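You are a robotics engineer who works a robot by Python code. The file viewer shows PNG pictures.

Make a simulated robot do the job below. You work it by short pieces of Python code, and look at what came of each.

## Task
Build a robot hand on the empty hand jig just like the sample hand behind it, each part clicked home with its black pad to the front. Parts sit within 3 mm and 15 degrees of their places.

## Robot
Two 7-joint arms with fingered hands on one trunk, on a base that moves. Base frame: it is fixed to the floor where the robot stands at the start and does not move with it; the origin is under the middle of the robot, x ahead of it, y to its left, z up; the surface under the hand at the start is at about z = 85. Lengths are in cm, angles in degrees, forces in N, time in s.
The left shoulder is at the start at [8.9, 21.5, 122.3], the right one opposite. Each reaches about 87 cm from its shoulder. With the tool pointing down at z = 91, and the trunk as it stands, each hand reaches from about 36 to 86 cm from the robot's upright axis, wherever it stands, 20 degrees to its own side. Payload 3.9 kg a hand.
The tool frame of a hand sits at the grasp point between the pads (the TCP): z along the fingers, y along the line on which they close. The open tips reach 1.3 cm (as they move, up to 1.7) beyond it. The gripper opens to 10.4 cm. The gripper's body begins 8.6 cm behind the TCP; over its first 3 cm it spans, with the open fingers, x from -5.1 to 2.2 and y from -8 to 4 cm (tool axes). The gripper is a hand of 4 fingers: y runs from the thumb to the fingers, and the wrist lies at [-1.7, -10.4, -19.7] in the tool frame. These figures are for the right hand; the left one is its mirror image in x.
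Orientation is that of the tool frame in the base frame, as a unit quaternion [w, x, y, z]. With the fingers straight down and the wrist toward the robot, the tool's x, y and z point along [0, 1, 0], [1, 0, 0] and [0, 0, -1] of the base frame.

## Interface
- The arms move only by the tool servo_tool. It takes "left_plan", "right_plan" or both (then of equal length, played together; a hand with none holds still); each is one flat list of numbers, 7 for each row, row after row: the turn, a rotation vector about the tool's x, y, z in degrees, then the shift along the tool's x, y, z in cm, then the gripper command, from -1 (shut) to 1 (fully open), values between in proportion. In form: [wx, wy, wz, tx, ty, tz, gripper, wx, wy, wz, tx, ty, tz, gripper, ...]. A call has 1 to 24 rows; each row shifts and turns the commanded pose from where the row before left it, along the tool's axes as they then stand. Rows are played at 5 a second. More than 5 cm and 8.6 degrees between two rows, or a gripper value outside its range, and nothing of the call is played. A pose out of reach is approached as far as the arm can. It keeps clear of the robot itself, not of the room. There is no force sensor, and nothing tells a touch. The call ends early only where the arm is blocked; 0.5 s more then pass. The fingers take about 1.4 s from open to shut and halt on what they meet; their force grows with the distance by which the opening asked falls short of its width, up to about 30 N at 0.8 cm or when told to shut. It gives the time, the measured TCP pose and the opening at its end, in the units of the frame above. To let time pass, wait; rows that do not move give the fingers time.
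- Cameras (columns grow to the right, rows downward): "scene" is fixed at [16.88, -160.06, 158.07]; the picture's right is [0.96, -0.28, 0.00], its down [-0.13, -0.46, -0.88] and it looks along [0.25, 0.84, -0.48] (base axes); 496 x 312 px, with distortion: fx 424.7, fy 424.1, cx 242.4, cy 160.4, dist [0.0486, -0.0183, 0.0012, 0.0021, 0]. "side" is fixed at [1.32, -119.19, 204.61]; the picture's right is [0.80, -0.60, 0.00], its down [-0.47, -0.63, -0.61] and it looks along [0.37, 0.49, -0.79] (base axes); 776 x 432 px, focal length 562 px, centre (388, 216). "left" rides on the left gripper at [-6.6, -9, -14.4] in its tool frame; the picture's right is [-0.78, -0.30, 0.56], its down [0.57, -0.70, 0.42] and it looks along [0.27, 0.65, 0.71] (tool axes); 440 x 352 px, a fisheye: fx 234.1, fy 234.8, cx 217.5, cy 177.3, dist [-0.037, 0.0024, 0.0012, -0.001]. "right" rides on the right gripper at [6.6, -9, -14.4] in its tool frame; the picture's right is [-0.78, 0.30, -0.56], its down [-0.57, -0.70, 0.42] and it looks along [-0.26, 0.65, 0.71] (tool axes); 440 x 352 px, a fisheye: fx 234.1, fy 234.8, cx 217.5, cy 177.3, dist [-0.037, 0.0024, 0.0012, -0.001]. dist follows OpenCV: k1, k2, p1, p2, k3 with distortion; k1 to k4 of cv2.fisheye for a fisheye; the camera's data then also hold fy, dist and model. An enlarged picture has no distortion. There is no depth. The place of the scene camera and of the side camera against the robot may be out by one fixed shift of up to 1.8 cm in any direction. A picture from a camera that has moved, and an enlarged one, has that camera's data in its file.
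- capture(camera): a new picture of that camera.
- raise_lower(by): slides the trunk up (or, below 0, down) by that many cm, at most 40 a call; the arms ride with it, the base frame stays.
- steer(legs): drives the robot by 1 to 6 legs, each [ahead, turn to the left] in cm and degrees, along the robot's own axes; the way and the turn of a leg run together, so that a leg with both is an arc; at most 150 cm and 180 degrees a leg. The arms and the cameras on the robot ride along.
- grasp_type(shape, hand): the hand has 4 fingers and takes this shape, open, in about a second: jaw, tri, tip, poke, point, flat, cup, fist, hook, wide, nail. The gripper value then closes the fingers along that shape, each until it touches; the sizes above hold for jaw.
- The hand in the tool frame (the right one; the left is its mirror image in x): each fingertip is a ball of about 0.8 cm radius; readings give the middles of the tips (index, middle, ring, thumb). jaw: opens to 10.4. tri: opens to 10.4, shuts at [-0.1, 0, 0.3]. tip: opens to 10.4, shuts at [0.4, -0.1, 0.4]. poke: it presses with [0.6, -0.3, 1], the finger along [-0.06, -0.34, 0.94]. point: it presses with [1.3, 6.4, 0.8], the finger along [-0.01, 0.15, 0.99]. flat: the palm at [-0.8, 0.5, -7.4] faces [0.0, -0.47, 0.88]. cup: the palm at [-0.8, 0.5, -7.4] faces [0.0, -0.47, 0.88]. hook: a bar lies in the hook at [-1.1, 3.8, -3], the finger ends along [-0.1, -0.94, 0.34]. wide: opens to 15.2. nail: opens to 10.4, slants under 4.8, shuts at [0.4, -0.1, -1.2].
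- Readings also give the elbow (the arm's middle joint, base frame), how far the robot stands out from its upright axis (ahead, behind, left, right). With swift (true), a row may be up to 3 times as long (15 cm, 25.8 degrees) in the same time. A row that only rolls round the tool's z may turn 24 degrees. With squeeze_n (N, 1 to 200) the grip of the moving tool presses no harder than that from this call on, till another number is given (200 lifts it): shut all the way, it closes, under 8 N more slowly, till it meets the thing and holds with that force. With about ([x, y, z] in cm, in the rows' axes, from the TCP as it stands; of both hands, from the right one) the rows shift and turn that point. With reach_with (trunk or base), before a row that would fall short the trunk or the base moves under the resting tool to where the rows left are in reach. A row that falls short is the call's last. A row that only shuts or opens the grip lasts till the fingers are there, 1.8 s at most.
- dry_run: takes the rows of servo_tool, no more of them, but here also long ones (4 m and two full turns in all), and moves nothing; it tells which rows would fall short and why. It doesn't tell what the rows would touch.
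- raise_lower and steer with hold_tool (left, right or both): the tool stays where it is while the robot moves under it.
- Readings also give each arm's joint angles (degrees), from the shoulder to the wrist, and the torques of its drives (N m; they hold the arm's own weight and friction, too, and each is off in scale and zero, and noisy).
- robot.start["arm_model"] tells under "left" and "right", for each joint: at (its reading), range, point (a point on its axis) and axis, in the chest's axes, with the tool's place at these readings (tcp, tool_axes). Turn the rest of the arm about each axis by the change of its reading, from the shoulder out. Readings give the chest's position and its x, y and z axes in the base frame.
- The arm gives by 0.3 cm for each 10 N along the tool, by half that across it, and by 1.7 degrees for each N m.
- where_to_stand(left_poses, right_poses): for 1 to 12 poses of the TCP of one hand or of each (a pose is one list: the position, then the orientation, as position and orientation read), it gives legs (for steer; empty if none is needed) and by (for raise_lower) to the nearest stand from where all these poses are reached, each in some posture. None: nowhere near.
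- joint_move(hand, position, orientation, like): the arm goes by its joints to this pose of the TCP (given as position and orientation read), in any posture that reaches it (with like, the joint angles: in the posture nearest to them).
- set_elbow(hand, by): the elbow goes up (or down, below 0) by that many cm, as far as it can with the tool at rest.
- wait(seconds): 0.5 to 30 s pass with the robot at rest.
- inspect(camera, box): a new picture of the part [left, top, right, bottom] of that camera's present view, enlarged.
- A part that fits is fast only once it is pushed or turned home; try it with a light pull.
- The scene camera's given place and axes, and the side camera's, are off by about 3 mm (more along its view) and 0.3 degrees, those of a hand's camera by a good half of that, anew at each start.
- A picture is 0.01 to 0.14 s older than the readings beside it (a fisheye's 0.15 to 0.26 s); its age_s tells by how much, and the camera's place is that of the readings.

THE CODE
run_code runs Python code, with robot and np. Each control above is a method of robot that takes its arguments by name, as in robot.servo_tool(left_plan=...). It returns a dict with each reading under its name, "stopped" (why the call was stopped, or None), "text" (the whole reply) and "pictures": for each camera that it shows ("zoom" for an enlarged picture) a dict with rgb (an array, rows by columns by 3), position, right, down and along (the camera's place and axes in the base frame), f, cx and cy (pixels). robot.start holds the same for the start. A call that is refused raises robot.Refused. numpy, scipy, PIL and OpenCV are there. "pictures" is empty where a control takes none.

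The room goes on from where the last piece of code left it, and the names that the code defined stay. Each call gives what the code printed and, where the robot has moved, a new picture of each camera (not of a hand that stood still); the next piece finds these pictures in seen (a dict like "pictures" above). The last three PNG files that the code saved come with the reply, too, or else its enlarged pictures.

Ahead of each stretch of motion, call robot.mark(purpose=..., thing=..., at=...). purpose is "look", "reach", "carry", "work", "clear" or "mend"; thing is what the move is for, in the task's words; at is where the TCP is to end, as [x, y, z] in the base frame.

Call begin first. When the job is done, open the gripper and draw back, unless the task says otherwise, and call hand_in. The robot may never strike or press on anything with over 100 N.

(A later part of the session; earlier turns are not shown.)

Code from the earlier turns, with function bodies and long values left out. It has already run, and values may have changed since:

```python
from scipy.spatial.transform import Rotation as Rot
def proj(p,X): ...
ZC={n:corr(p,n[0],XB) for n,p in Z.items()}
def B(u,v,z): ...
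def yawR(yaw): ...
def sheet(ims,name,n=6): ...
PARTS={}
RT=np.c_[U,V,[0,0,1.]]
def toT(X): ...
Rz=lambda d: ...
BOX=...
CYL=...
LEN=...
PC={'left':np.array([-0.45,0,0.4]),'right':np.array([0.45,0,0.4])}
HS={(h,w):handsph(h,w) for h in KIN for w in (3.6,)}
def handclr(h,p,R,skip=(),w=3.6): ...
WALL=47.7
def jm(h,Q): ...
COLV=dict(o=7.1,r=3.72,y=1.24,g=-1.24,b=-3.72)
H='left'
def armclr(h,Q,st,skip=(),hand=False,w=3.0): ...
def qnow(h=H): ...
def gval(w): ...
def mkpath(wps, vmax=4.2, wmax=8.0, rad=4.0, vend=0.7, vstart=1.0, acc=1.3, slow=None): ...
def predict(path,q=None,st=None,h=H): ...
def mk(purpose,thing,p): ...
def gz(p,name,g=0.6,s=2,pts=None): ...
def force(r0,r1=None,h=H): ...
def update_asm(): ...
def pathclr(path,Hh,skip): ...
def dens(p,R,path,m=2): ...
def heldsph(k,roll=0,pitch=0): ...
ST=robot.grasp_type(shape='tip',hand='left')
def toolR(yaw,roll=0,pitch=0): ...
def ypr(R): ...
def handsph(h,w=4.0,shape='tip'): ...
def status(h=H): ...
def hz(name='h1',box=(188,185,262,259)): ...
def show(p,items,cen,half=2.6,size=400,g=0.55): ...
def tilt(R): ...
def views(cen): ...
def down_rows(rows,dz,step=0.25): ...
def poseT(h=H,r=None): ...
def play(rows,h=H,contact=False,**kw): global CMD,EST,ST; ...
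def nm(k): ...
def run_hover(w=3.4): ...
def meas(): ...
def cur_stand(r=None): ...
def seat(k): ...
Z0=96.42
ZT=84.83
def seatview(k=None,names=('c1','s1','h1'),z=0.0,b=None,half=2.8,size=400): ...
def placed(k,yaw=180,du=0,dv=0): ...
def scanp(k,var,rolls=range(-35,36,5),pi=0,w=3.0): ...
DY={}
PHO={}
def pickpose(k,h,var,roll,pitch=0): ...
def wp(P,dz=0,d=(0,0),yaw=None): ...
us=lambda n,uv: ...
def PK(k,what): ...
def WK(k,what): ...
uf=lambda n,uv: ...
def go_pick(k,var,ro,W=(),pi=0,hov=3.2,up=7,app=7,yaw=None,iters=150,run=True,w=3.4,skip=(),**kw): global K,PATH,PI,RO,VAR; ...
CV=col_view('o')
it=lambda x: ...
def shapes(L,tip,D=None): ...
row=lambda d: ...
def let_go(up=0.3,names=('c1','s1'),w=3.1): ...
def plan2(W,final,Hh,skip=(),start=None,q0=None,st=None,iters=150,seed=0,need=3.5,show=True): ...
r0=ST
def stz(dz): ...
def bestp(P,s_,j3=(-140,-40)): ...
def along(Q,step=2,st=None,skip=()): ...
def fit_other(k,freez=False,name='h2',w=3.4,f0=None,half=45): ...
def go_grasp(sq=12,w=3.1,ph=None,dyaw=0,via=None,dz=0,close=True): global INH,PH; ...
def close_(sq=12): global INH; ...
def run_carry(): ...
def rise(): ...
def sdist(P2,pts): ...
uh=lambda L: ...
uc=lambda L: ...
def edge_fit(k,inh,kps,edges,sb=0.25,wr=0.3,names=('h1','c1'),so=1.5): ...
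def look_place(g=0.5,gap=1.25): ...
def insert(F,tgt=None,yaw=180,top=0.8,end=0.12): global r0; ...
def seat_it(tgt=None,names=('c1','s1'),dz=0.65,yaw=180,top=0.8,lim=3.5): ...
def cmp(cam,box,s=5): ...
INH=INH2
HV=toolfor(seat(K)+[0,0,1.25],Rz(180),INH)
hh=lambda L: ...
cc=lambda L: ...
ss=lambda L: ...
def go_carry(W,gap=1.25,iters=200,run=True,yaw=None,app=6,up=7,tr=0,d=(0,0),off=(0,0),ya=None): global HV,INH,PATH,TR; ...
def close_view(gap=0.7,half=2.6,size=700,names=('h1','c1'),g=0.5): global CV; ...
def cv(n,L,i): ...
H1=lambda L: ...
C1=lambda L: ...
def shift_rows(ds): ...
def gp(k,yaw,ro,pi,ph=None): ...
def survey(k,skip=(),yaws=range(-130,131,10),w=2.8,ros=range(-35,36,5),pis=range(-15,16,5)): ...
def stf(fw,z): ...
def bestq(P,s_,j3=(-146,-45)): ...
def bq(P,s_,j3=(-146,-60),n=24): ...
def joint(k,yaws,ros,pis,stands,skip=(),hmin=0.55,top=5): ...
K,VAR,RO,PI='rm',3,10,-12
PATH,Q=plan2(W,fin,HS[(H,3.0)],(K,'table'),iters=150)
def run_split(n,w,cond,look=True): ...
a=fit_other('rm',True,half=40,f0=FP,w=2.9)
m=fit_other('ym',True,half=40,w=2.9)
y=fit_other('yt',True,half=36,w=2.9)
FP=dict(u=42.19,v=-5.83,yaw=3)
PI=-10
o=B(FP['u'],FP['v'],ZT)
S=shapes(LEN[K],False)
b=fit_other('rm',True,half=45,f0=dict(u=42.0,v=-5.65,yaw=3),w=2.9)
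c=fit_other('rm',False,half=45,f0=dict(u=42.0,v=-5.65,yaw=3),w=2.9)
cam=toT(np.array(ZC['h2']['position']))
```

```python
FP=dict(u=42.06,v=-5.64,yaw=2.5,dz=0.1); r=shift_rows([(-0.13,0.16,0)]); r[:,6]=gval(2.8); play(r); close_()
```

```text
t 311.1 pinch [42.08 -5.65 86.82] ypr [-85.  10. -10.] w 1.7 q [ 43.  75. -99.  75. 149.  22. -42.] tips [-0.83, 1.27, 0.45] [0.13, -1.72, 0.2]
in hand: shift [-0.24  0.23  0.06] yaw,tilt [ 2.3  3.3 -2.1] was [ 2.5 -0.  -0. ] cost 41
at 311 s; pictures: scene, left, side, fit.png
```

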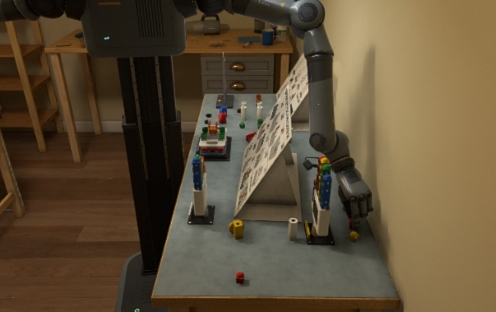

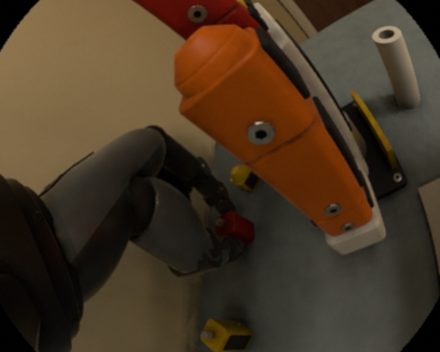

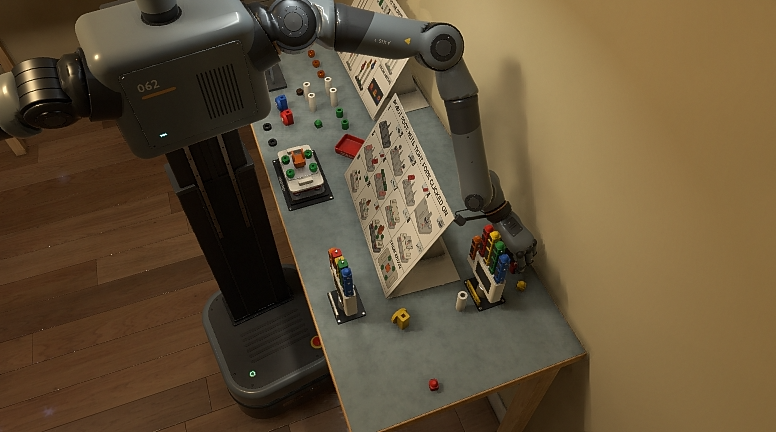

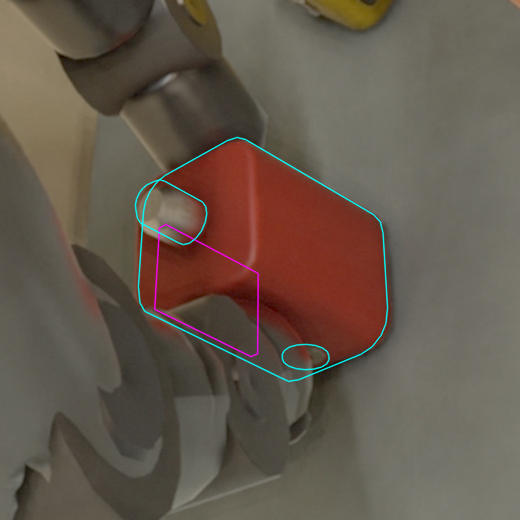

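```python
Q=go_carry([(41,-6,107,245,25,-14),(29,-9,119.5,218,26,-15),(14,-7,117,170,16,-10),(3,1,113,120,11,-8)],up=7,ya=275,app=5,yaw=90,run=False,iters=300,gap=1.3); print(np.round(Q[::3])); along(Q); print(ypr(HV[1]))
print([np.round(p+R@PC[H],1).tolist() for p,R in PATH[:4]]);print(pathclr(dens(*poseT(),PATH),heldsph(K,RO,PI),('rm','table'))[0].round(1)[::2])
```

```text
cost 9.7 rows 27 ik True hand 0.6 pin_r (short 0.0) arm 3.5 sfing (end 6.8) self 19.5 jm 18 dq 19 qend [ 53.  60. -79.  92. -61.  94.  39.]
[[42, -6, 87, 273, 10, -11], [41, -5, 107, 245, 24, -14], [29, -9, 119, 218, 27, -16], [13, -7, 117, 166, 16, -10], [3, 1, 113, 120, 10, -8], [0, 4, 110, 95, 13, -12]]
[[ 42.  75. -98.  76. 146.  22. -41.]
 [ 42.  82. -97.  84. 140.  23. -41.]
 [ 44.  94. -95.  97. 131.  22. -43.]
 [ 45. 105. -93. 107. 117.  19. -38.]
 [ 45. 113. -91. 115.  96.  18. -24.]
 [ 44. 118. -87. 120.  68.  19.  -1.]
 [ 38. 119. -80. 119.  41.  24.  20.]
 [ 34. 117. -73. 114.  21.  32.  34.]
 [ 32. 112. -69. 109.   3.  40.  45.]
 [ 35. 105. -66. 104. -12.  49.  53.]
 [ 39.  98. -66. 100. -23.  58.  58.]
 [ 43.  93. -67.  99. -31.  66.  58.]
 [ 46.  89. -68. 100. -37.  72.  57.]
 [ 48.  84. -70. 101. -44.  77.  56.]
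 [ 51.  78. -72. 102. -49.  83.  54.]
 [ 53.  72. -74. 100. -53.  89.  50.]
 [ 54.  66. -76.  98. -56.  93.  45.]
 [ 53.  61. -79.  93. -60.  94.  40.]
 [ 53.  60. -79.  92. -61.  94.  39.]]
3.5sf 4.1bo 3.9bo 4.3wa 3.8wa 3.7wa 4.3wa 5.4wa 6.6wa 6.8bo 6.8bo 6.8bo 6.8bo 6.8bo 6.8bo 6.8bo 6.8bo 6.8bo 6.8bo 6.8bo 6.8bo 6.8bo 6.8bo 6.8bo 6.8bo 6.8bo 6.8bo 6.8bo 6.8bo
[ 92.11  13.26 -12.42]
[[42.1, -5.6, 87.3], [41.9, -5.6, 90.3], [41.6, -5.5, 95.1], [41.4, -5.4, 99.8]]
[1.1 1.3 1.9 2.6 3.4 4.1 3.7 4.4 7.2 7.8 7.2 6.5 6.3 6.5 7.4 7.8 7.8 7.8 7.8 7.8 7.4 6.5 5.8 5.4 4.2 2.4 1.2]
at 311 s; pictures: none, as the robot has not moved
```

```python
p,R=poseT(); INH2=(R.T@(np.array([41.95,-5.5,ZT+0.15])-p),R.T@Rot.from_euler('x',-2,degrees=True).as_matrix()@Rz(2.3)); print(tilt(R@INH2[1]))
Q=go_carry([(41,-5,107,245,24,-14),(29,-9,119.5,218,27,-16),(13,-7,117,166,16,-10),(3,1,113,120,10,-8)],up=6,ya=275,app=5,yaw=90,run=False,iters=0,gap=1.3); along(Q); print(ypr(HV[1]))
e=armclr(H,Q,cur_stand(),())[0]
if e.min()>2.5 and Q[:,5].min()>10: run_carry(); look_place()
```

```text
[ 2.3 -0.   2. ]
cost 25.4 rows 28 ik True hand 0.6 pin_r (short 0.2) arm 3.2 sfing (end 6.8) self 19.4 jm 8 dq 19 qend [ 55.  62. -81.  96. -64.  90.  42.]
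[[42, -6, 93, 275, 10, -10], [41, -5, 107, 245, 24, -14], [29, -9, 120, 218, 27, -16], [13, -7, 117, 166, 16, -10], [3, 1, 113, 120, 10, -8], [0, 4, 110, 93, 10, -8]]
3.2sf 3.6sf 4.7bo 5.1wa 4.4wa 3.8wa 3.9wa 4.7wa 6.0wa 6.8bo 6.8bo 6.8bo 6.8bo 6.8bo 6.8bo 6.8bo 6.8bo 6.8bo 6.8bo 6.8bo 6.8bo 6.8bo 6.8bo 6.8bo 6.8bo 6.8bo 6.8bo 6.8bo 6.8bo 6.8bo
[92.69 10.22 -8.04]
t 317.7 pinch [ -0.08   3.8  104.94] ypr [92.6 10.4 -8.1] w 1.49 q [ 56.  62. -82.  96. -63.  89.  42.] tips [-0.83, 1.27, 0.45] [-0.06, -1.6, 0.2]
at 318 s; pictures: scene, left, side, h1.png, fit.png
```

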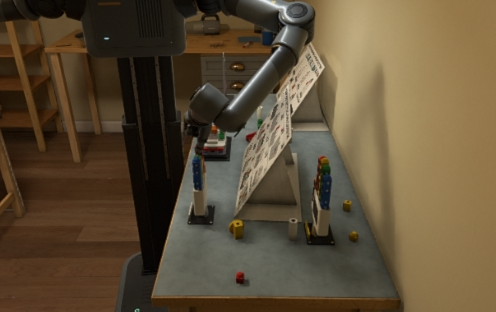

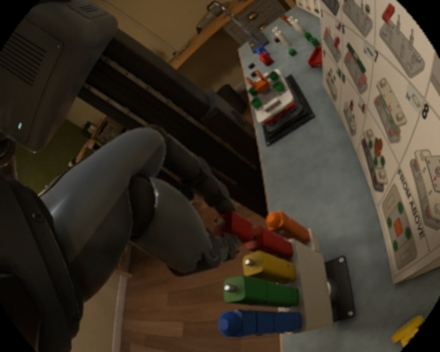

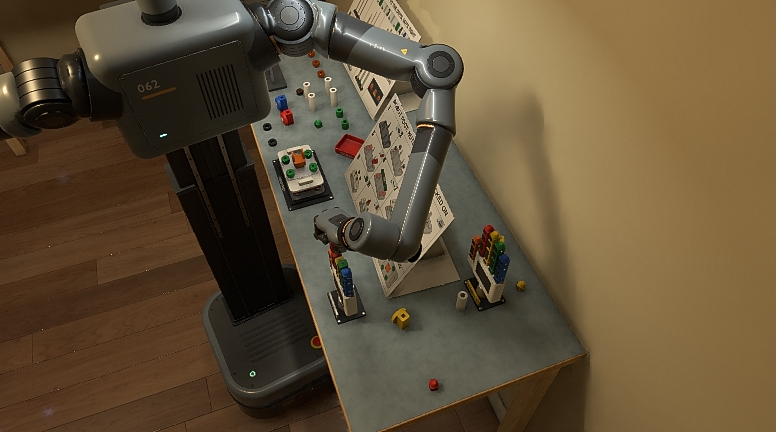

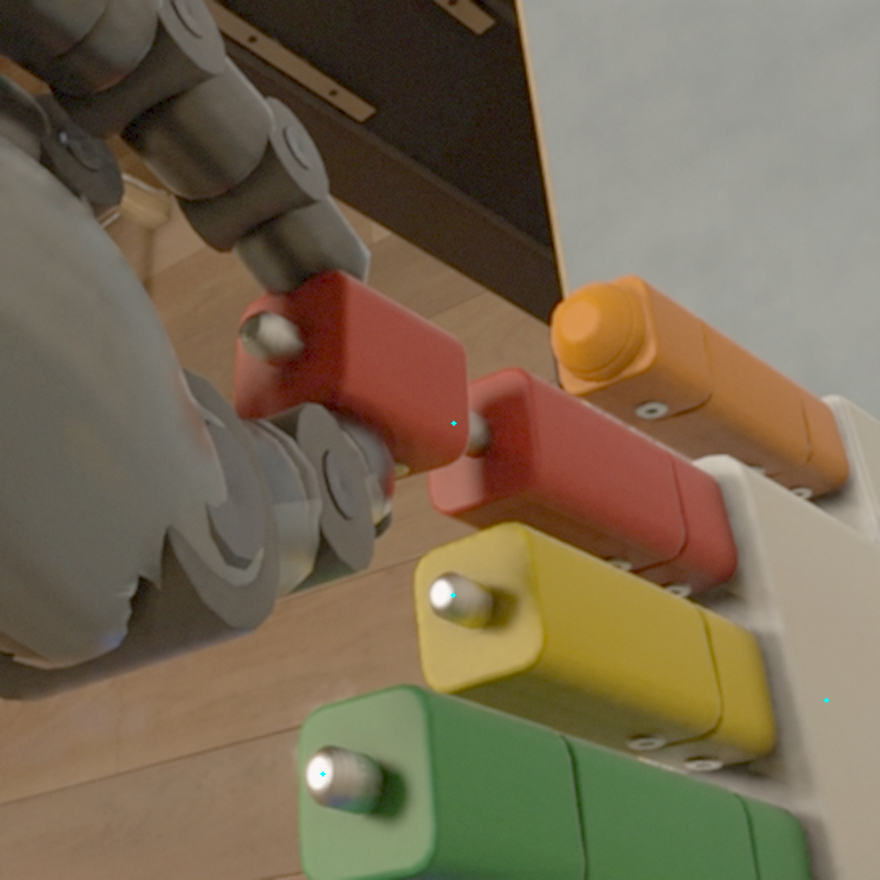

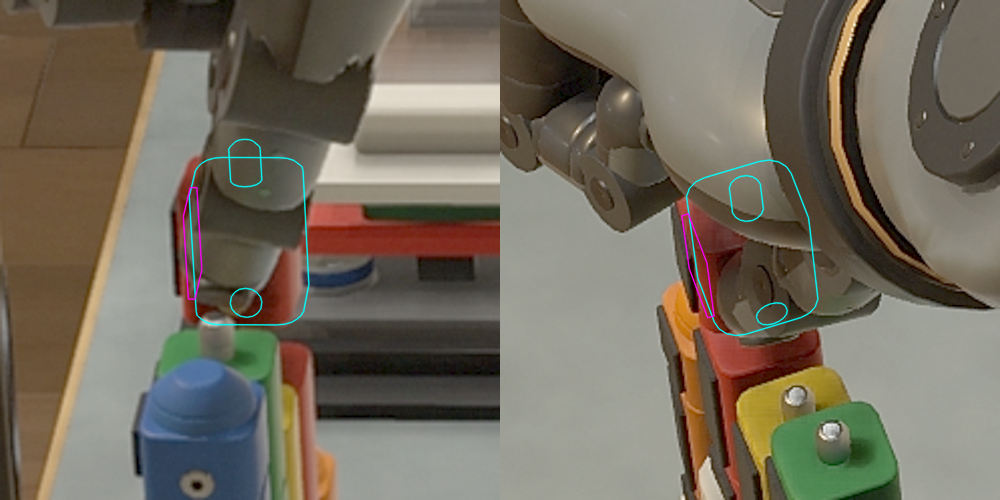

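```python
def close_view(gap=0.7,half=2.6,size=700,names=('h1','c1'),g=0.5,box=(190,185,290,275)):
    global CV
    views(seat(K)+[0,0,1+gap]); hz('h1',box); c=B(*seat(K))+[0,0,gap+0.3]; CV=(c,half,size)
    sheet([show(ZC[n],[],c,half*(1.25 if n=='h1' else 1),size,g=g) for n in names],'fit.png',len(names))
close_view(0.9,half=3.0,size=660,names=('h1','c1','s1'),box=(195,190,300,290))
```

```text
at 318 s; pictures: fit.png
```

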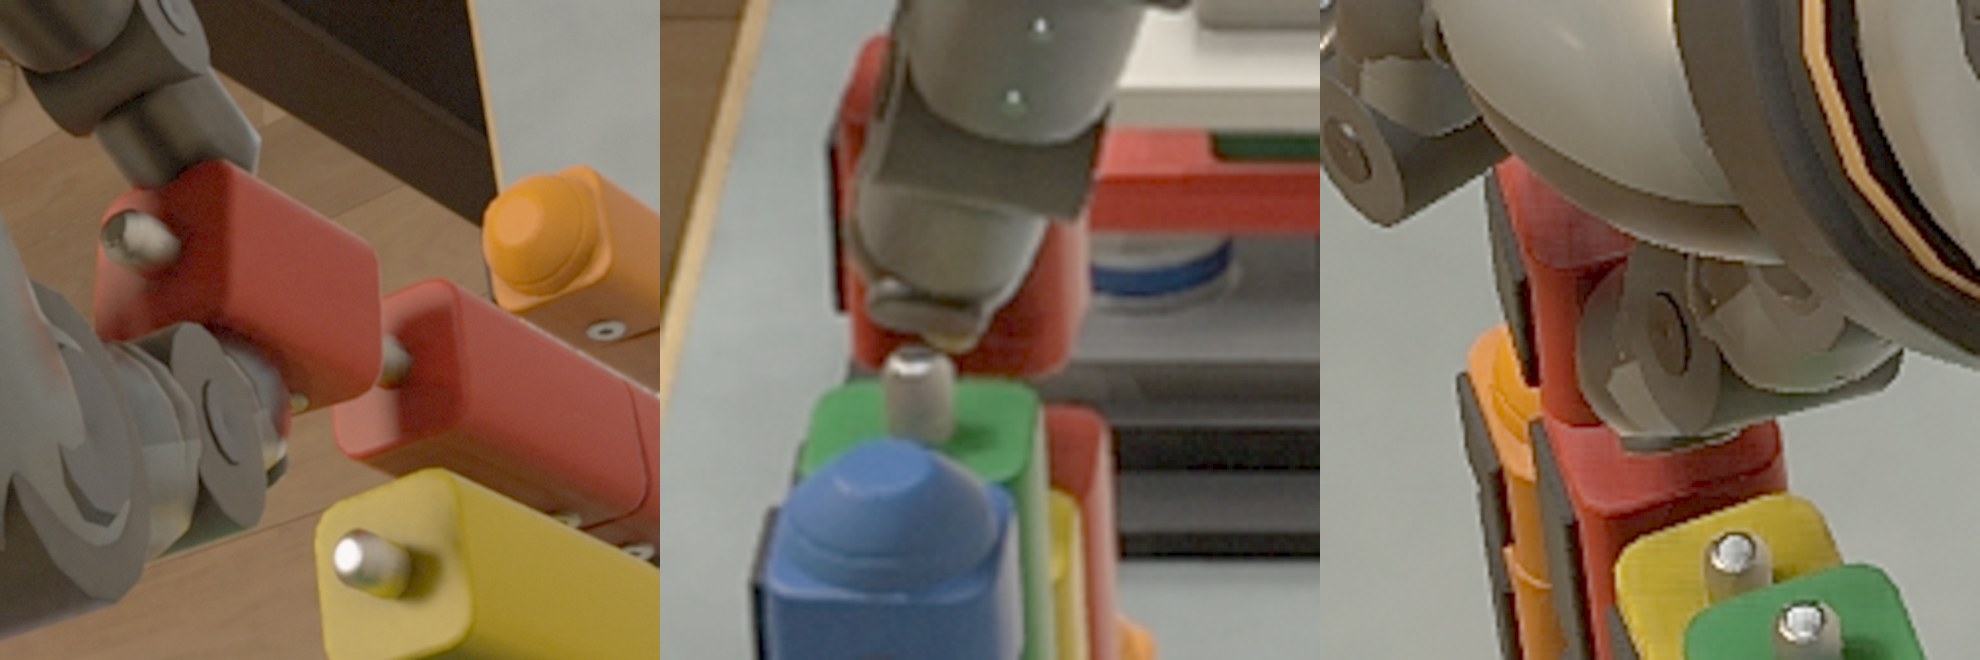

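```python
H1=lambda L:cv('h1',L,0); C1=lambda L:cv('c1',L,1); S1=lambda L:cv('s1',L,2)
KP=[('h1',PK(K,'top'),H1([(115,232)])[0]),('h1',WK('ot','rivR'),H1([(605,329)])[0]),('h1',WK('rl','rivR'),H1([(567,520)])[0]),('c1',WK('gm','top'),C1([(918,360)])[0]),('s1',WK('gm','top'),S1([(1803,622)])[0])]
ED=[('h1',None,'body',H1([(215,160),(300,205),(368,244),(380,300),(380,370),(365,395),(322,407),(95,315),(100,245)])),('h1','rl','body',H1([(400,289),(440,279),(520,318),(620,375),(332,430),(345,455),(380,470)])),
 ('c1',None,'body',C1([(848,78),(875,37),(851,340),(872,372),(1040,374),(1088,270),(1083,320)])),('c1',None,'pad',C1([(826,170),(833,290)])),('c1','rl','body',C1([(1112,470),(1117,600),(1070,406)])),
 ('s1',None,'pad',S1([(1484,185),(1508,330)])),('s1',None,'body',S1([(1545,412),(1572,424)])),('s1','rl','body',S1([(1780,440),(1785,480)])),('s1','rl','pad',S1([(1532,440),(1550,600)]))]
F=edge_fit(K,INH,KP,ED,wr=0.1,names=('h1','c1','s1'))
for L in(4.1,4.2,4.3):
    X=B(0.02,COLV['y'],Z0+1.6+L+0.62); print(L,proj(ZC['h1'],X+RT@F['b'])[0]-H1([(348,557)])[0],proj(ZC['s1'],X)[0]-S1([(1733,551)])[0])
```

```text
part-seat [-0.13  0.01  1.27] yaw,tilt u,v [175.8   0.7  -0.7] bias [ 0.06 -0.09  0.18] px [-1.2 -0.1 -0.7  0.   0.9  1.1] cost 53.8 res [-0.6, 0.7, 2.4, 0.3, -3.4, 1.7, -0.9, 0.1, -1.5, -0.2, -0.6, -1.1, -0.4, 1.2, 1.1, 1.1, -2.0, 1.4, 0.9, -0.6, -1.8, -0.3, 0.1, 2.0, 0.2, -1.1, 0.4, 0.5, -0.5, 1.2, -0.1, -0.4, 0.3, -0.0, -0.2, -0.1, -0.6, 0.4, -0.0, 0.1, 0.4, -0.9, -0.4, -0.3, -0.5, 1.3]
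4.1 [4.21 1.75] [0.58 2.33]
4.2 [1.07 0.53] [0.39 0.79]
4.3 [-2.1  -0.71] [ 0.19 -0.76]
at 318 s; pictures: fit.png
```

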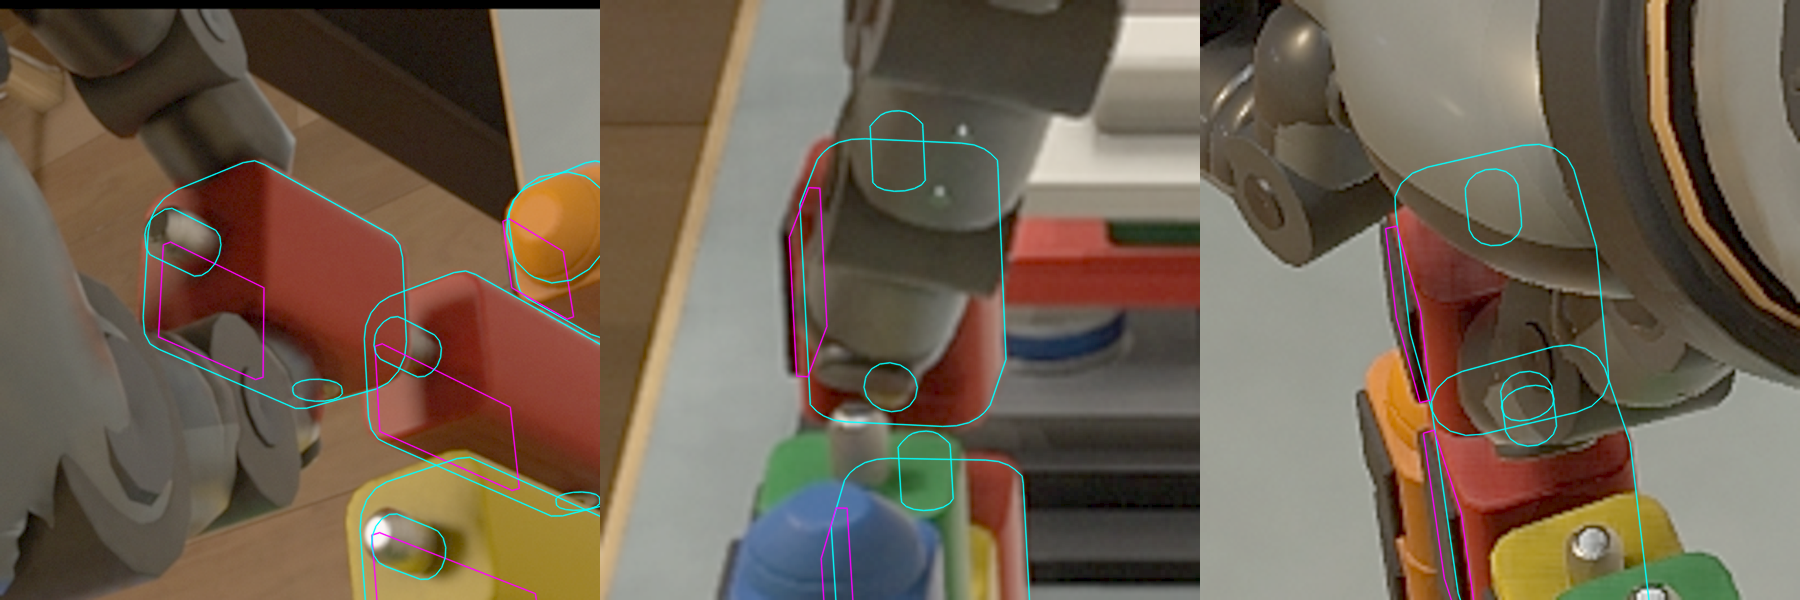

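```python
LEN['yl']=4.24; update_asm()
def ray(n,uv):
    p=ZC[n]; d=np.array(p['right'])*(uv[0]-p['cx'])/p['f']+np.array(p['down'])*(uv[1]-p['cy'])/p['f']+np.array(p['along']); return np.array(p['position']),d/np.linalg.norm(d)
def tri(obs):
    A=np.zeros((3,3)); b=np.zeros(3)
    for n,uv in obs: o,d=ray(n,uv); M=np.eye(3)-np.outer(d,d); A+=M; b+=M@o
    X=np.linalg.solve(A,b); return toT(X),[np.round(proj(ZC[n],X)[0]-uv,1) for n,uv in obs]
print('nail left end',tri([('c1',C1([(875,315)])[0]),('s1',S1([(1625,445)])[0])]))
print('nail mid',tri([('c1',C1([(925,333)])[0]),('s1',S1([(1680,450)])[0])]))
print('yl pin',tri([('h1',H1([(348,557)])[0]),('s1',S1([(1733,551)])[0])]), toT(WK('yl','top')))
p,R=poseT(); Hs=handsph(H,1.7); S=np.c_[Hs[:,:3]@R.T+p-F['b'],Hs[:,3]]; i=np.argsort(S[:,2]-S[:,3])[:6]; print(S[i].round(2))
for dz in(0.8,1.0,1.15,1.27): print(dz,handclr(H,p-F['b']+[0.13,0,-dz],R,skip=('pin_r','col_r','rm'),w=1.7))
hz('h2',(225,235,275,275)); gz(ZC['h2'],'h1.png',pts=np.array([WK('yl','top')+RT@F['b']+[0,0,z] for z in(0,0.5,1.0,1.27)]),g=0.5)
```

```text
nail left end (array([ -0.74,   1.84, 104.13]), [array([ 0.6, -0.2]), array([-0.4,  0.2])])
nail mid (array([ -0.28,   1.68, 104.04]), [array([ 0.6, -0.2]), array([-0.5,  0.2])])
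yl pin (array([  0.01,   1.2 , 102.96]), [array([-0.2, -0.3]), array([ 0.2, -0.1])]) [  0.02   1.24 102.88]
[[ -0.13   2.14 104.61   0.8 ]
 [ -0.23   5.61 104.96   0.78]
 [  0.07   1.85 105.1    0.82]
 [  0.26   1.57 105.6    0.83]
 [ -0.24   6.01 105.63   0.79]
 [  0.45   1.28 106.1    0.95]]
0.8 (np.float64(0.36233407897235725), 'pin_y')
1.0 (np.float64(0.20229354122891596), 'pin_y')
1.15 (np.float64(0.09290045163260485), 'pin_y')
1.27 (np.float64(0.014748007370949945), 'pin_y')
at 318 s; pictures: h1.png
```

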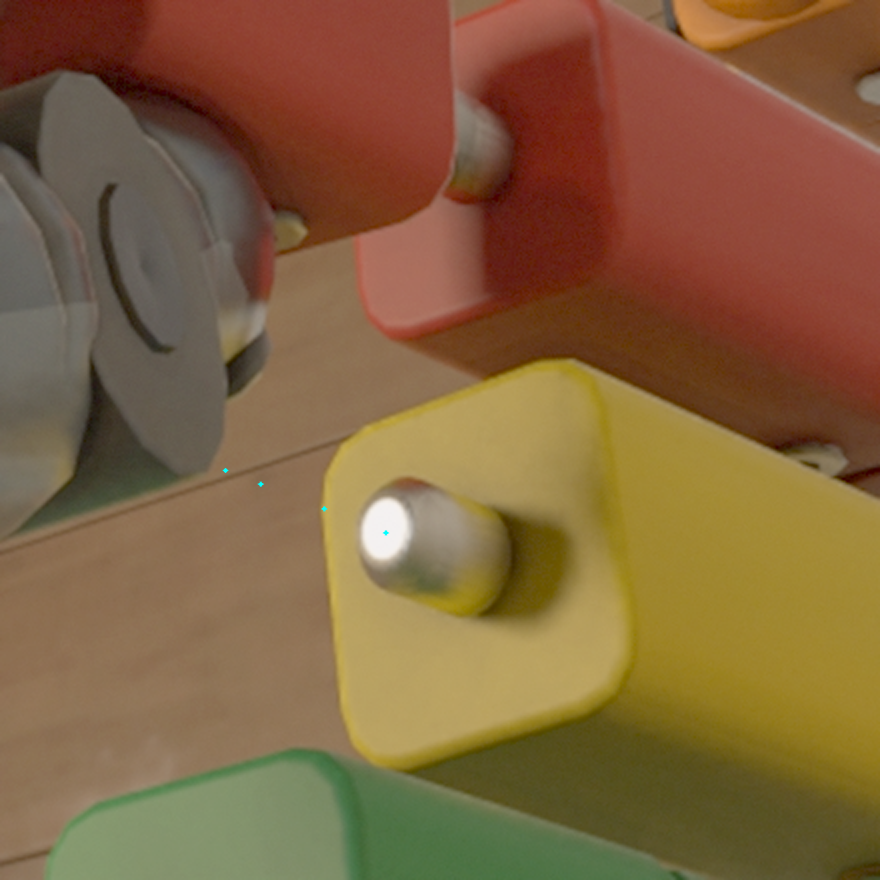

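```python
rp=ST; insert(F); Fo=force(rp); SEQ=[seatview(names=('h1','s1'))]
if Fo[2]>-4:
    mk('work',nm(K),poseT()[0]-[0,0,0.15]); play(down_rows([],0.55,0.2),contact=True); print('press',force(r0)); SEQ.append(seatview(names=('h1','s1')))
sheet([s[i] for i in range(2) for s in SEQ],'fit.png',len(SEQ))
```

```text
hand at seat (np.float64(-0.20099604863526455), 'pin_y')
t 319.0 pinch [  0.01   3.8  103.79] ypr [96.8  9.7 -7.4] w 1.49 q [ 54.  63. -82.  96. -63.  86.  44.] tips [-0.83, 1.27, 0.45] [-0.03, -1.56, 0.28]
force [-0.36 -0.27 -2.46]
press [-1.11  0.39 -7.4 ]
at 320 s; pictures: scene, left, side, fit.png
```

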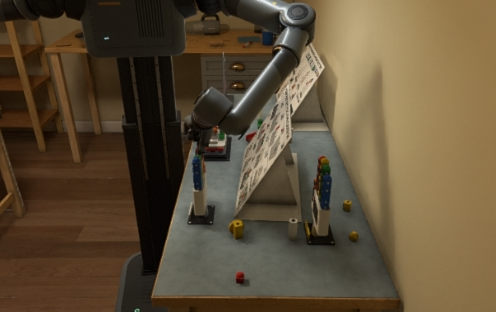

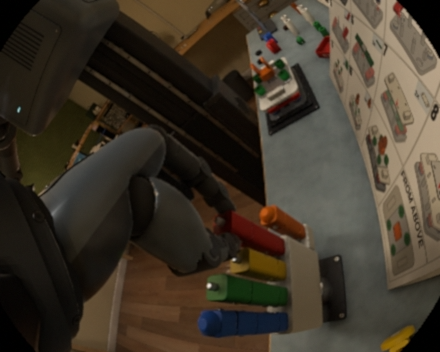

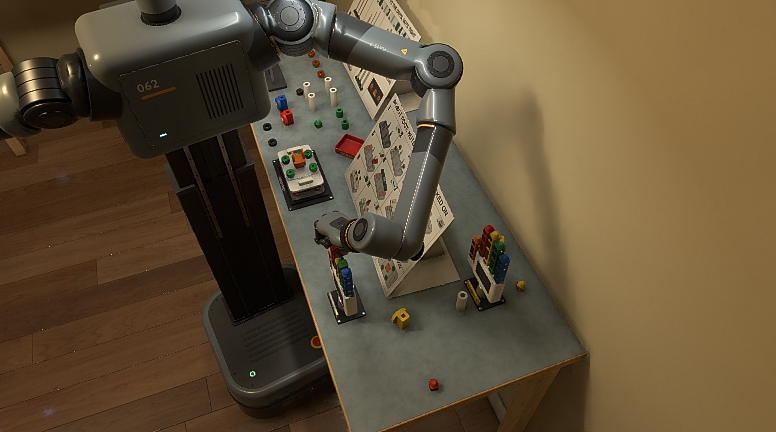

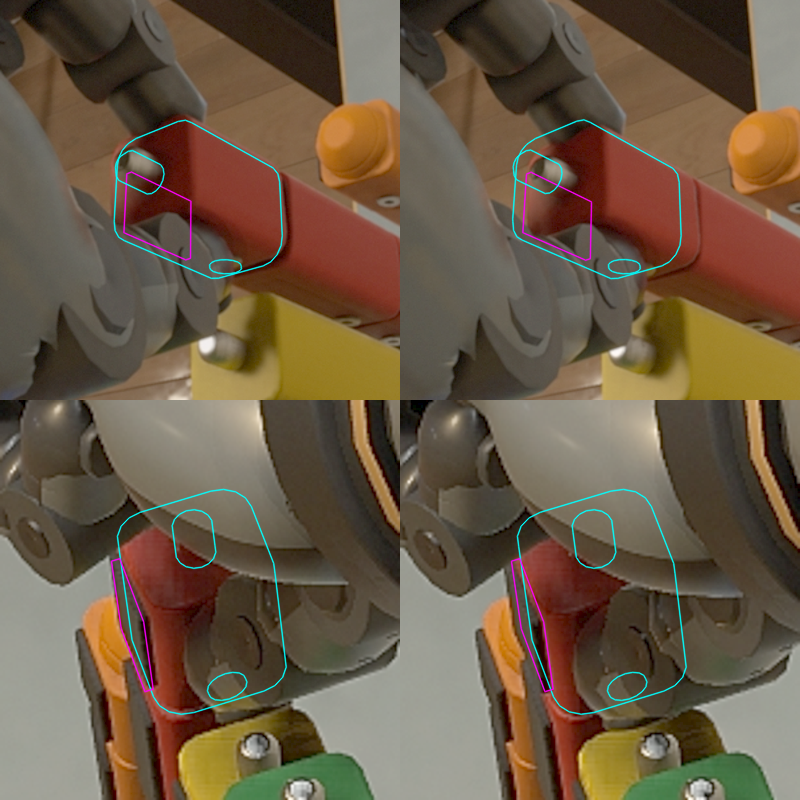

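```python
mk('clear',nm(K),poseT()[0]+[0,0.15,1.2])
r=shift_rows([(0,0,0.38),(0,0.05,0.05),(0,0.1,0.15),(0,0,0.3),(0,0,0.6)]); r[2:4,6]=gval(2.25); r[4,6]=gval(2.6); play(r); status()
close_view(-0.8,half=3.2,size=660,names=('h1','s1'),box=(195,190,320,300))
```

```text
t 321.3 pinch [  0.02   3.94 104.75] ypr [96.9  9.8 -7.4] w 2.62 q [ 55.  64. -82.  97. -62.  86.  44.] tips [-0.83, 1.72, 0.39] [0.06, -2.19, 0.16]
at 321 s; pictures: scene, left, side, fit.png
```

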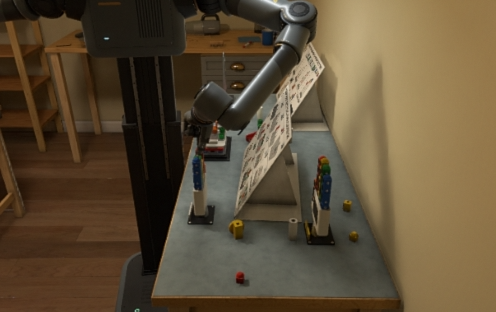

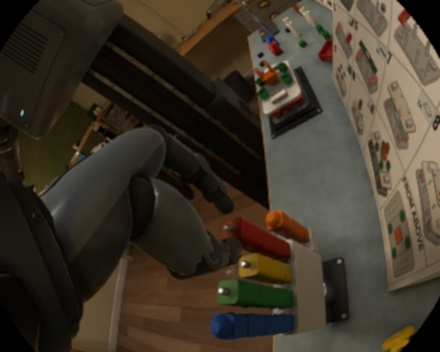

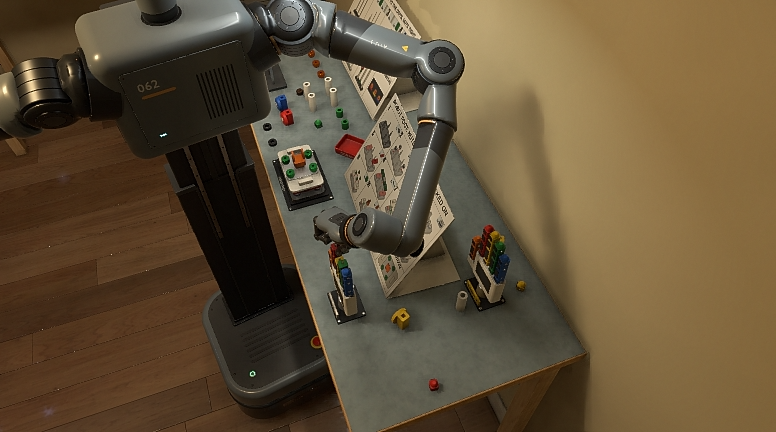

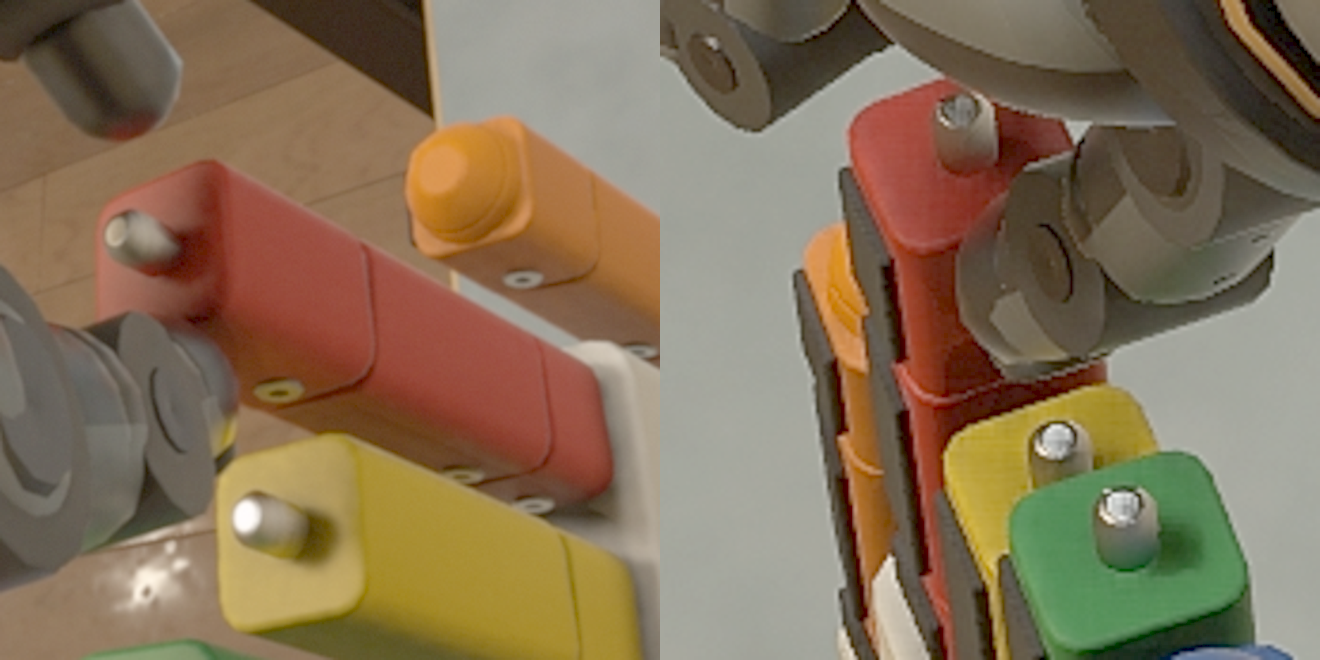

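```python
placed('rm',180); stC=cur_stand(); print(tri([('h1',H1([(118,232)])[0]),('s1',cv('s1',[(958,106)],1)[0])]),toT(WK('rm','top')))
def stf(fw,z): return (np.r_[stC[0][:2],z],stC[1])
joint('ym',(-40,-35,-30,-25,-20),range(-12,16,3),(-12,-9,-6,-3,0),[(0,141)],hmin=0.5,top=10)
scanp('ym',2,range(-10,21,5))
print(WALL,[ (k,np.round(BOX[k][0],1)) for k in BOX if 'wall' in k])
```

```text
(array([ -0.  ,   3.73, 105.03]), [array([-0.5, -1.1]), array([0.4, 0.6])]) [  0.02   3.73 104.93]
ym (0, 141) 85
   yaw -20 r-6 p-9 hand 0.8 wall arm ([55, 75, -115, 81, -154, 45, -27], 2.3, 'board1')
   yaw -25 r-3 p-6 hand 0.8 wall arm ([36, 80, -87, 81, -154, 44, -49], 3.6, 'board1')
   yaw -25 r-3 p-9 hand 0.8 sthumb arm ([56, 75, -117, 81, -156, 44, -31], 2.3, 'board1')
   yaw -25 r0 p-6 hand 0.7 sthumb arm ([71, 63, -143, 77, -143, 37, -24], 1.6, 'sfing')
   yaw -25 r0 p-3 hand 0.7 wall arm ([37, 79, -87, 78, -146, 43, -58], 3.5, 'sfing')
   yaw -40 r15 p-3 hand 0.7 sthumb arm ([20, 75, -61, 79, -157, 53, -84], 2.4, 'sfing')
   yaw -20 r-3 p-6 hand 0.7 wall arm ([56, 75, -116, 78, -146, 43, -36], 2.4, 'sfing')
   yaw -25 r-6 p-6 hand 0.7 wall arm ([55, 77, -116, 81, -155, 39, -31], 3.6, 'board1')
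   yaw -30 r0 p-6 hand 0.7 wall arm ([36, 80, -88, 81, -155, 43, -53], 3.7, 'board1')
   yaw -30 r3 p-3 hand 0.6 wall arm ([38, 79, -88, 78, -148, 43, -62], 3.3, 'sfing')
ym place v2: -10:1.2col_r -5:1.2col_r 0:1.2col_r 5:1.2col_r 10:1.2col_r 15:1.2col_r 20:1.1col_g
47.7 []
at 321 s; pictures: none, as the robot has not moved
```

```python
LEN['rm']=2.63; update_asm(); PHO['ym']=2.1; DY['ym']=4
Q=go_pick('ym',2,-3,[(12,6,119,55,3,0),(28,5,121,12,0,2),(40,3,110,-18,-2,-1)],pi=-5,up=7,app=7,yaw=-25,run=False,iters=400,w=2.8); print(np.round(Q[::3])); along(Q)
print(pathclr(dens(*poseT(),PATH),HS[(H,3.0)],('ym','table'))[0].round(1)[::2]); print([np.round(p+R@PC[H]).tolist() for p,R in PATH])
```

```text
cost 33.1 rows 22 ik True hand 0.6 col_r (short 0.0) arm 1.9 board1 (end 3.7) self 18.2 jm 12 dq 12 qend [  38.   80.  -90.   80. -152.   42.  -49.]
[[0, 4, 111, 97, 10, -7], [13, 7, 117, 52, 1, 7], [29, 5, 120, 11, -6, 2], [35, 2, 110, -14, -2, -2], [42, 2, 93, -28, -5, -2]]
[[  55.   64.  -81.   98.  -62.   87.   45.]
 [  57.   68.  -79.  102.  -60.   89.   47.]
 [  60.   73.  -78.  107.  -62.   94.   42.]
 [  62.   79.  -77.  112.  -67.   98.   34.]
 [  63.   85.  -76.  118.  -74.  101.   23.]
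 [  64.   94.  -75.  124.  -80.  103.   10.]
 [  64.  101.  -74.  126.  -87.  103.   -6.]
 [  64.  109.  -73.  126.  -95.  101.  -24.]
 [  64.  115.  -73.  126. -102.   94.  -41.]
 [  61.  117.  -76.  123. -110.   84.  -53.]
 [  57.  112.  -79.  118. -119.   74.  -60.]
 [  52.  107.  -83.  111. -127.   63.  -64.]
 [  47.  100.  -87.  102. -135.   51.  -62.]
 [  42.   92.  -89.   91. -143.   40.  -59.]
 [  40.   87.  -90.   87. -149.   43.  -53.]
 [  38.   82.  -90.   82. -151.   43.  -50.]]
6.8bo 6.8bo 6.8bo 6.8bo 6.8bo 6.8bo 6.8bo 6.8bo 6.8bo 6.8bo 6.8bo 6.8bo 6.8bo 6.8bo 6.8bo 6.8bo 6.8bo 6.8bo 4.1bo 2.0bo 1.9bo 2.1bo 2.7bo 3.7bo
[0.6 2.4 5.  7.  7.8 7.8 7.8 7.8 7.8 6.8 5.5 6.1 6.6 6.  5.1 5.2 5.5 5.3 3.7 2.1 1.  0.8]
[[0.0, 4.0, 106.0], [0.0, 4.0, 109.0], [2.0, 4.0, 112.0], [4.0, 5.0, 113.0], [6.0, 5.0, 114.0], [8.0, 6.0, 115.0], [11.0, 7.0, 116.0], [13.0, 7.0, 117.0], [16.0, 7.0, 117.0], [19.0, 7.0, 118.0], [22.0, 6.0, 119.0], [26.0, 6.0, 119.0], [29.0, 5.0, 119.0], [31.0, 4.0, 117.0], [33.0, 3.0, 114.0], [35.0, 2.0, 111.0], [37.0, 2.0, 107.0], [38.0, 2.0, 102.0], [40.0, 2.0, 98.0], [42.0, 2.0, 94.0], [42.0, 2.0, 91.0], [42.0, 3.0, 90.0]]
at 321 s; pictures: none, as the robot has not moved
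```

```python
fin=pickpose(K,H,VAR,RO,PI)
for u1,p1 in((38,0),(39.5,-1),(37,3)):
    W=[(0,4,111,97,10,-7),(13,7,118,52,1,5),(29,5,121,11,-6,3),(u1,2,110,-16,-3,p1),(41.6,2.4,94.5,-27,-4,-2),wp(fin,3.2,yaw=-25)]
    PATH,Q=plan2(W,fin,HS[(H,3.0)],(K,'table'),iters=0); along(Q[-18:],1); print(pathclr(dens(*poseT(),PATH),HS[(H,3.0)],('ym','table'))[0].round(1)[-18:])
```

```text
cost 41.6 rows 22 ik True hand 0.6 col_r (short 0.0) arm 1.6 board1 (end 3.7) self 18.3 jm 8 dq 12 qend [  39.   80.  -91.   80. -152.   42.  -49.]
[[0, 4, 111, 97, 10, -7], [13, 7, 118, 52, 1, 5], [29, 5, 121, 11, -6, 3], [38, 2, 110, -16, -3, 0], [42, 2, 94, -27, -4, -2]]
6.8bo 6.8bo 6.8bo 6.8bo 6.8bo 6.8bo 6.8bo 5.1bo 3.5bo 2.3bo 1.9bo 1.6bo 1.8bo 2.0bo 2.2bo 2.7bo 3.2bo 3.7bo
[6.9 6.6 6.2 6.4 6.9 6.  5.1 4.3 3.7 3.1 2.6 2.2 1.7 1.3 1.1 0.9 0.9 0.8]
cost 46.0 rows 22 ik True hand 0.6 col_r (short 0.2) arm 1.6 board1 (end 3.7) self 18.3 jm 8 dq 12 qend [  39.   80.  -91.   80. -152.   42.  -49.]
[[0, 4, 111, 97, 10, -7], [13, 7, 118, 52, 1, 5], [29, 5, 121, 11, -6, 3], [40, 2, 110, -16, -3, -1], [42, 2, 94, -27, -4, -2]]
6.8bo 6.8bo 6.8bo 6.8bo 6.8bo 6.8bo 6.8bo 5.3bo 3.7bo 2.5bo 1.9bo 1.6bo 1.8bo 2.0bo 2.2bo 2.7bo 3.2bo 3.7bo
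[7.  6.9 6.7 7.1 6.3 5.  4.1 3.2 2.8 2.4 2.1 1.8 1.5 1.3 1.1 0.9 0.9 0.8]
cost 41.6 rows 22 ik True hand 0.6 col_r (short 0.0) arm 1.6 board1 (end 3.7) self 18.3 jm 8 dq 12 qend [  39.   80.  -91.   80. -152.   42.  -49.]
[[0, 4, 111, 97, 10, -7], [13, 7, 118, 52, 1, 5], [29, 5, 121, 11, -6, 3], [37, 2, 110, -16, -3, 3], [42, 2, 94, -27, -4, -2]]
6.8bo 6.8bo 6.8bo 6.8bo 6.8bo 6.8bo 6.8bo 5.2bo 3.6bo 2.4bo 1.9bo 1.6bo 1.8bo 2.0bo 2.2bo 2.7bo 3.2bo 3.7bo
[6.8 6.5 5.9 6.  6.4 6.6 5.7 4.8 4.2 3.5 2.9 2.3 1.8 1.3 1.1 0.9 0.9 0.8]
at 321 s; pictures: none, as the robot has not moved
```

```python
def evW(W,fin,Hh,skip):
    start=poseT(); 
    def P(w): R=toolR(*w[3:]); return np.array(w[:3])-R@PC[H],R
    path=mkpath([start]+[P(w) for w in W],vmax=4.8,wmax=8.4,rad=6,acc=1.7,vstart=1.5,vend=1.1); full=dens(*start,path)+dens(*P(W[-1]),[fin],3)
    Q,ok=predict(full,qnow(),cur_stand()); e=armclr(H,Q,cur_stand(),skip)[0]; hc=pathclr(full,Hh,skip)[0]; return path,Q,ok,e,hc,full
rg=np.random.default_rng(1); base=np.array([(0,4,111,97,10,-7),(13,7,118,52,1,5),(29,5,121,11,-6,3),(38,2,110,-20,-6,3),(41.3,2.4,97,-30,-8,0),wp(fin,3.2,yaw=-25)],float)
def sc(W):
    path,Q,ok,e,hc,full=evW(W,fin,HS[(H,3.0)],(K,'table')); z=np.array([(p+R@PC[H])[2] for p,R in full]); m=(np.arange(len(z))>len(z)//2)&(z>92)
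    return min(e.min()/2.6,hc[m].min()/1.3,jm(H,Q).min()/10)-(0 if ok else 9)-0.002*np.abs(W-base).sum(),path,Q,e,hc,W
b=sc(base)
for it in range(250):
    W=b[5].copy(); W[3:5]+=rg.normal(size=(2,6))*[0.7,1,1.5,4,3,2]*(rg.random((2,6))<0.35)
    c=sc(W)
    if c[0]>b[0]: b=c
print(b[0],np.round(b[5],1)); PATH,Q=b[1],b[2]; along(Q[-18:],1); print(b[4].round(1)[-21:]); print(np.round(Q[-20::2]))
```

```text
0.8128773827151357 [[  0.    4.  111.   97.   10.   -7. ]
 [ 13.    7.  118.   52.    1.    5. ]
 [ 29.    5.  121.   11.   -6.    3. ]
 [ 38.5   1.7 109.6 -21.3  -5.6   3.1]
 [ 41.1   2.2  90.2 -30.   -5.4   0.4]
 [ 42.4   2.7  90.1 -25.2  -3.   -5. ]]
6.8bo 6.8bo 6.8bo 6.8bo 6.8bo 6.7bo 4.8bo 3.4bo 2.5bo 2.3bo 2.6bo 2.4bo 2.3bo 2.2bo 2.2bo 2.7bo 3.2bo 3.7bo
[6.3 6.5 7.1 5.9 5.1 4.3 3.8 3.3 3.  2.7 2.3 2.  1.7 1.4 1.2 1.  0.9 0.8 0.8 0.8 0.8]
[[  59.  118.  -80.  119. -112.   70.  -65.]
 [  57.  116.  -83.  113. -115.   60.  -72.]
 [  54.  112.  -86.  108. -119.   52.  -76.]
 [  51.  107.  -88.  103. -124.   46.  -74.]
 [  48.  101.  -90.   98. -131.   41.  -69.]
 [  45.   94.  -92.   92. -138.   37.  -64.]
 [  42.   88.  -92.   86. -144.   36.  -58.]
 [  41.   86.  -91.   86. -148.   41.  -53.]
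 [  41.   85.  -91.   86. -150.   44.  -51.]
 [  39.   82.  -91.   82. -151.   43.  -50.]]
at 321 s; pictures: none, as the robot has not moved
```

```python
run_hover(2.8); a=fit_other('ym',True,half=45,f0=FP,w=2.9); y=fit_other('yt',half=36,w=2.9)
```

```text
t 327.0 pinch [42.33  2.74 90.22] ypr [-25.1  -2.9  -4.9] w 2.8 q [  41.   86.  -91.   87. -149.   44.  -52.] tips [-0.88, 2.17, 0.36] [-0.02, -2.3, 0.3]
seen at [ 42.3    2.66 149.66] map [ 42.42   2.68 150.8 ] cost 153
ym seen at [ 42.13   2.63 150.     0.31] map [ 42.3    2.66 149.66] cost 43
yt seen at [ 41.21 -10.7  137.3 ] map [ 41.35 -10.75 137.  ] cost 149
at 327 s; pictures: scene, left, side, fit.png
```

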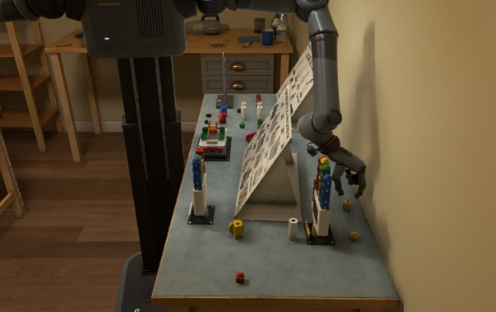

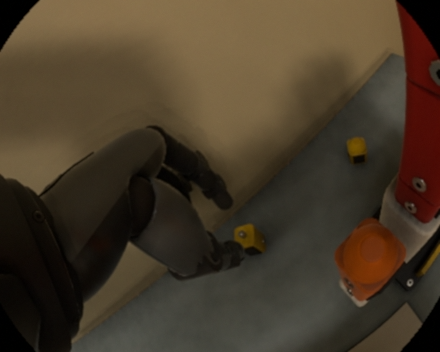

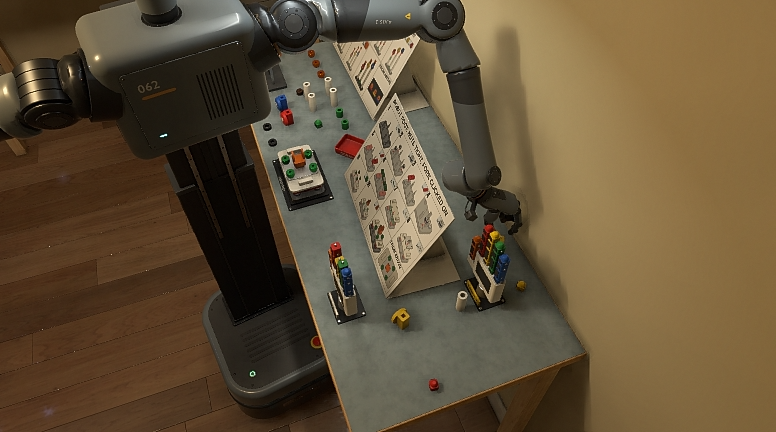

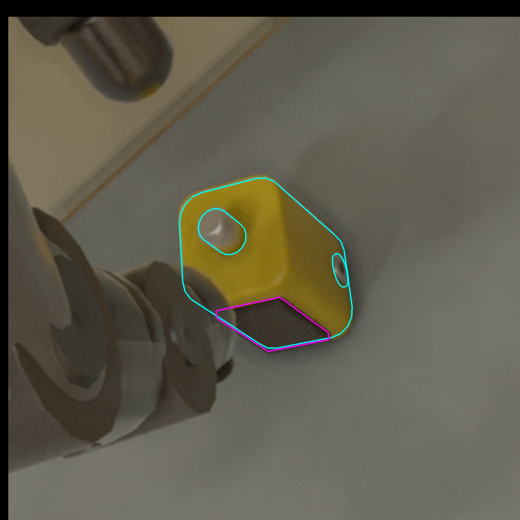

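```python
FP=dict(u=42.22,v=2.65,yaw=150); go_grasp(dyaw=4,dz=0.15,w=2.8)
```

```text
rows 3 ik True arm 2.5 board1 self 31.6 hand 0.9 wall @0 jm 11 q [  39.   80.  -91.   81. -153.   42.  -49.]
t 329.4 pinch [42.19  2.72 87.09] ypr [-26.   -3.1  -5.1] w 1.9 q [  38.   81.  -90.   82. -153.   42.  -48.] tips [-0.87, 1.54, 0.4] [0.18, -1.56, 0.18]
in hand: shift [0.07 0.14 0.11] yaw,tilt [148.2   1.4  -2. ] was [150.  -0.  -0.] cost 99
at 329 s; pictures: scene, left, side, fit.png
```

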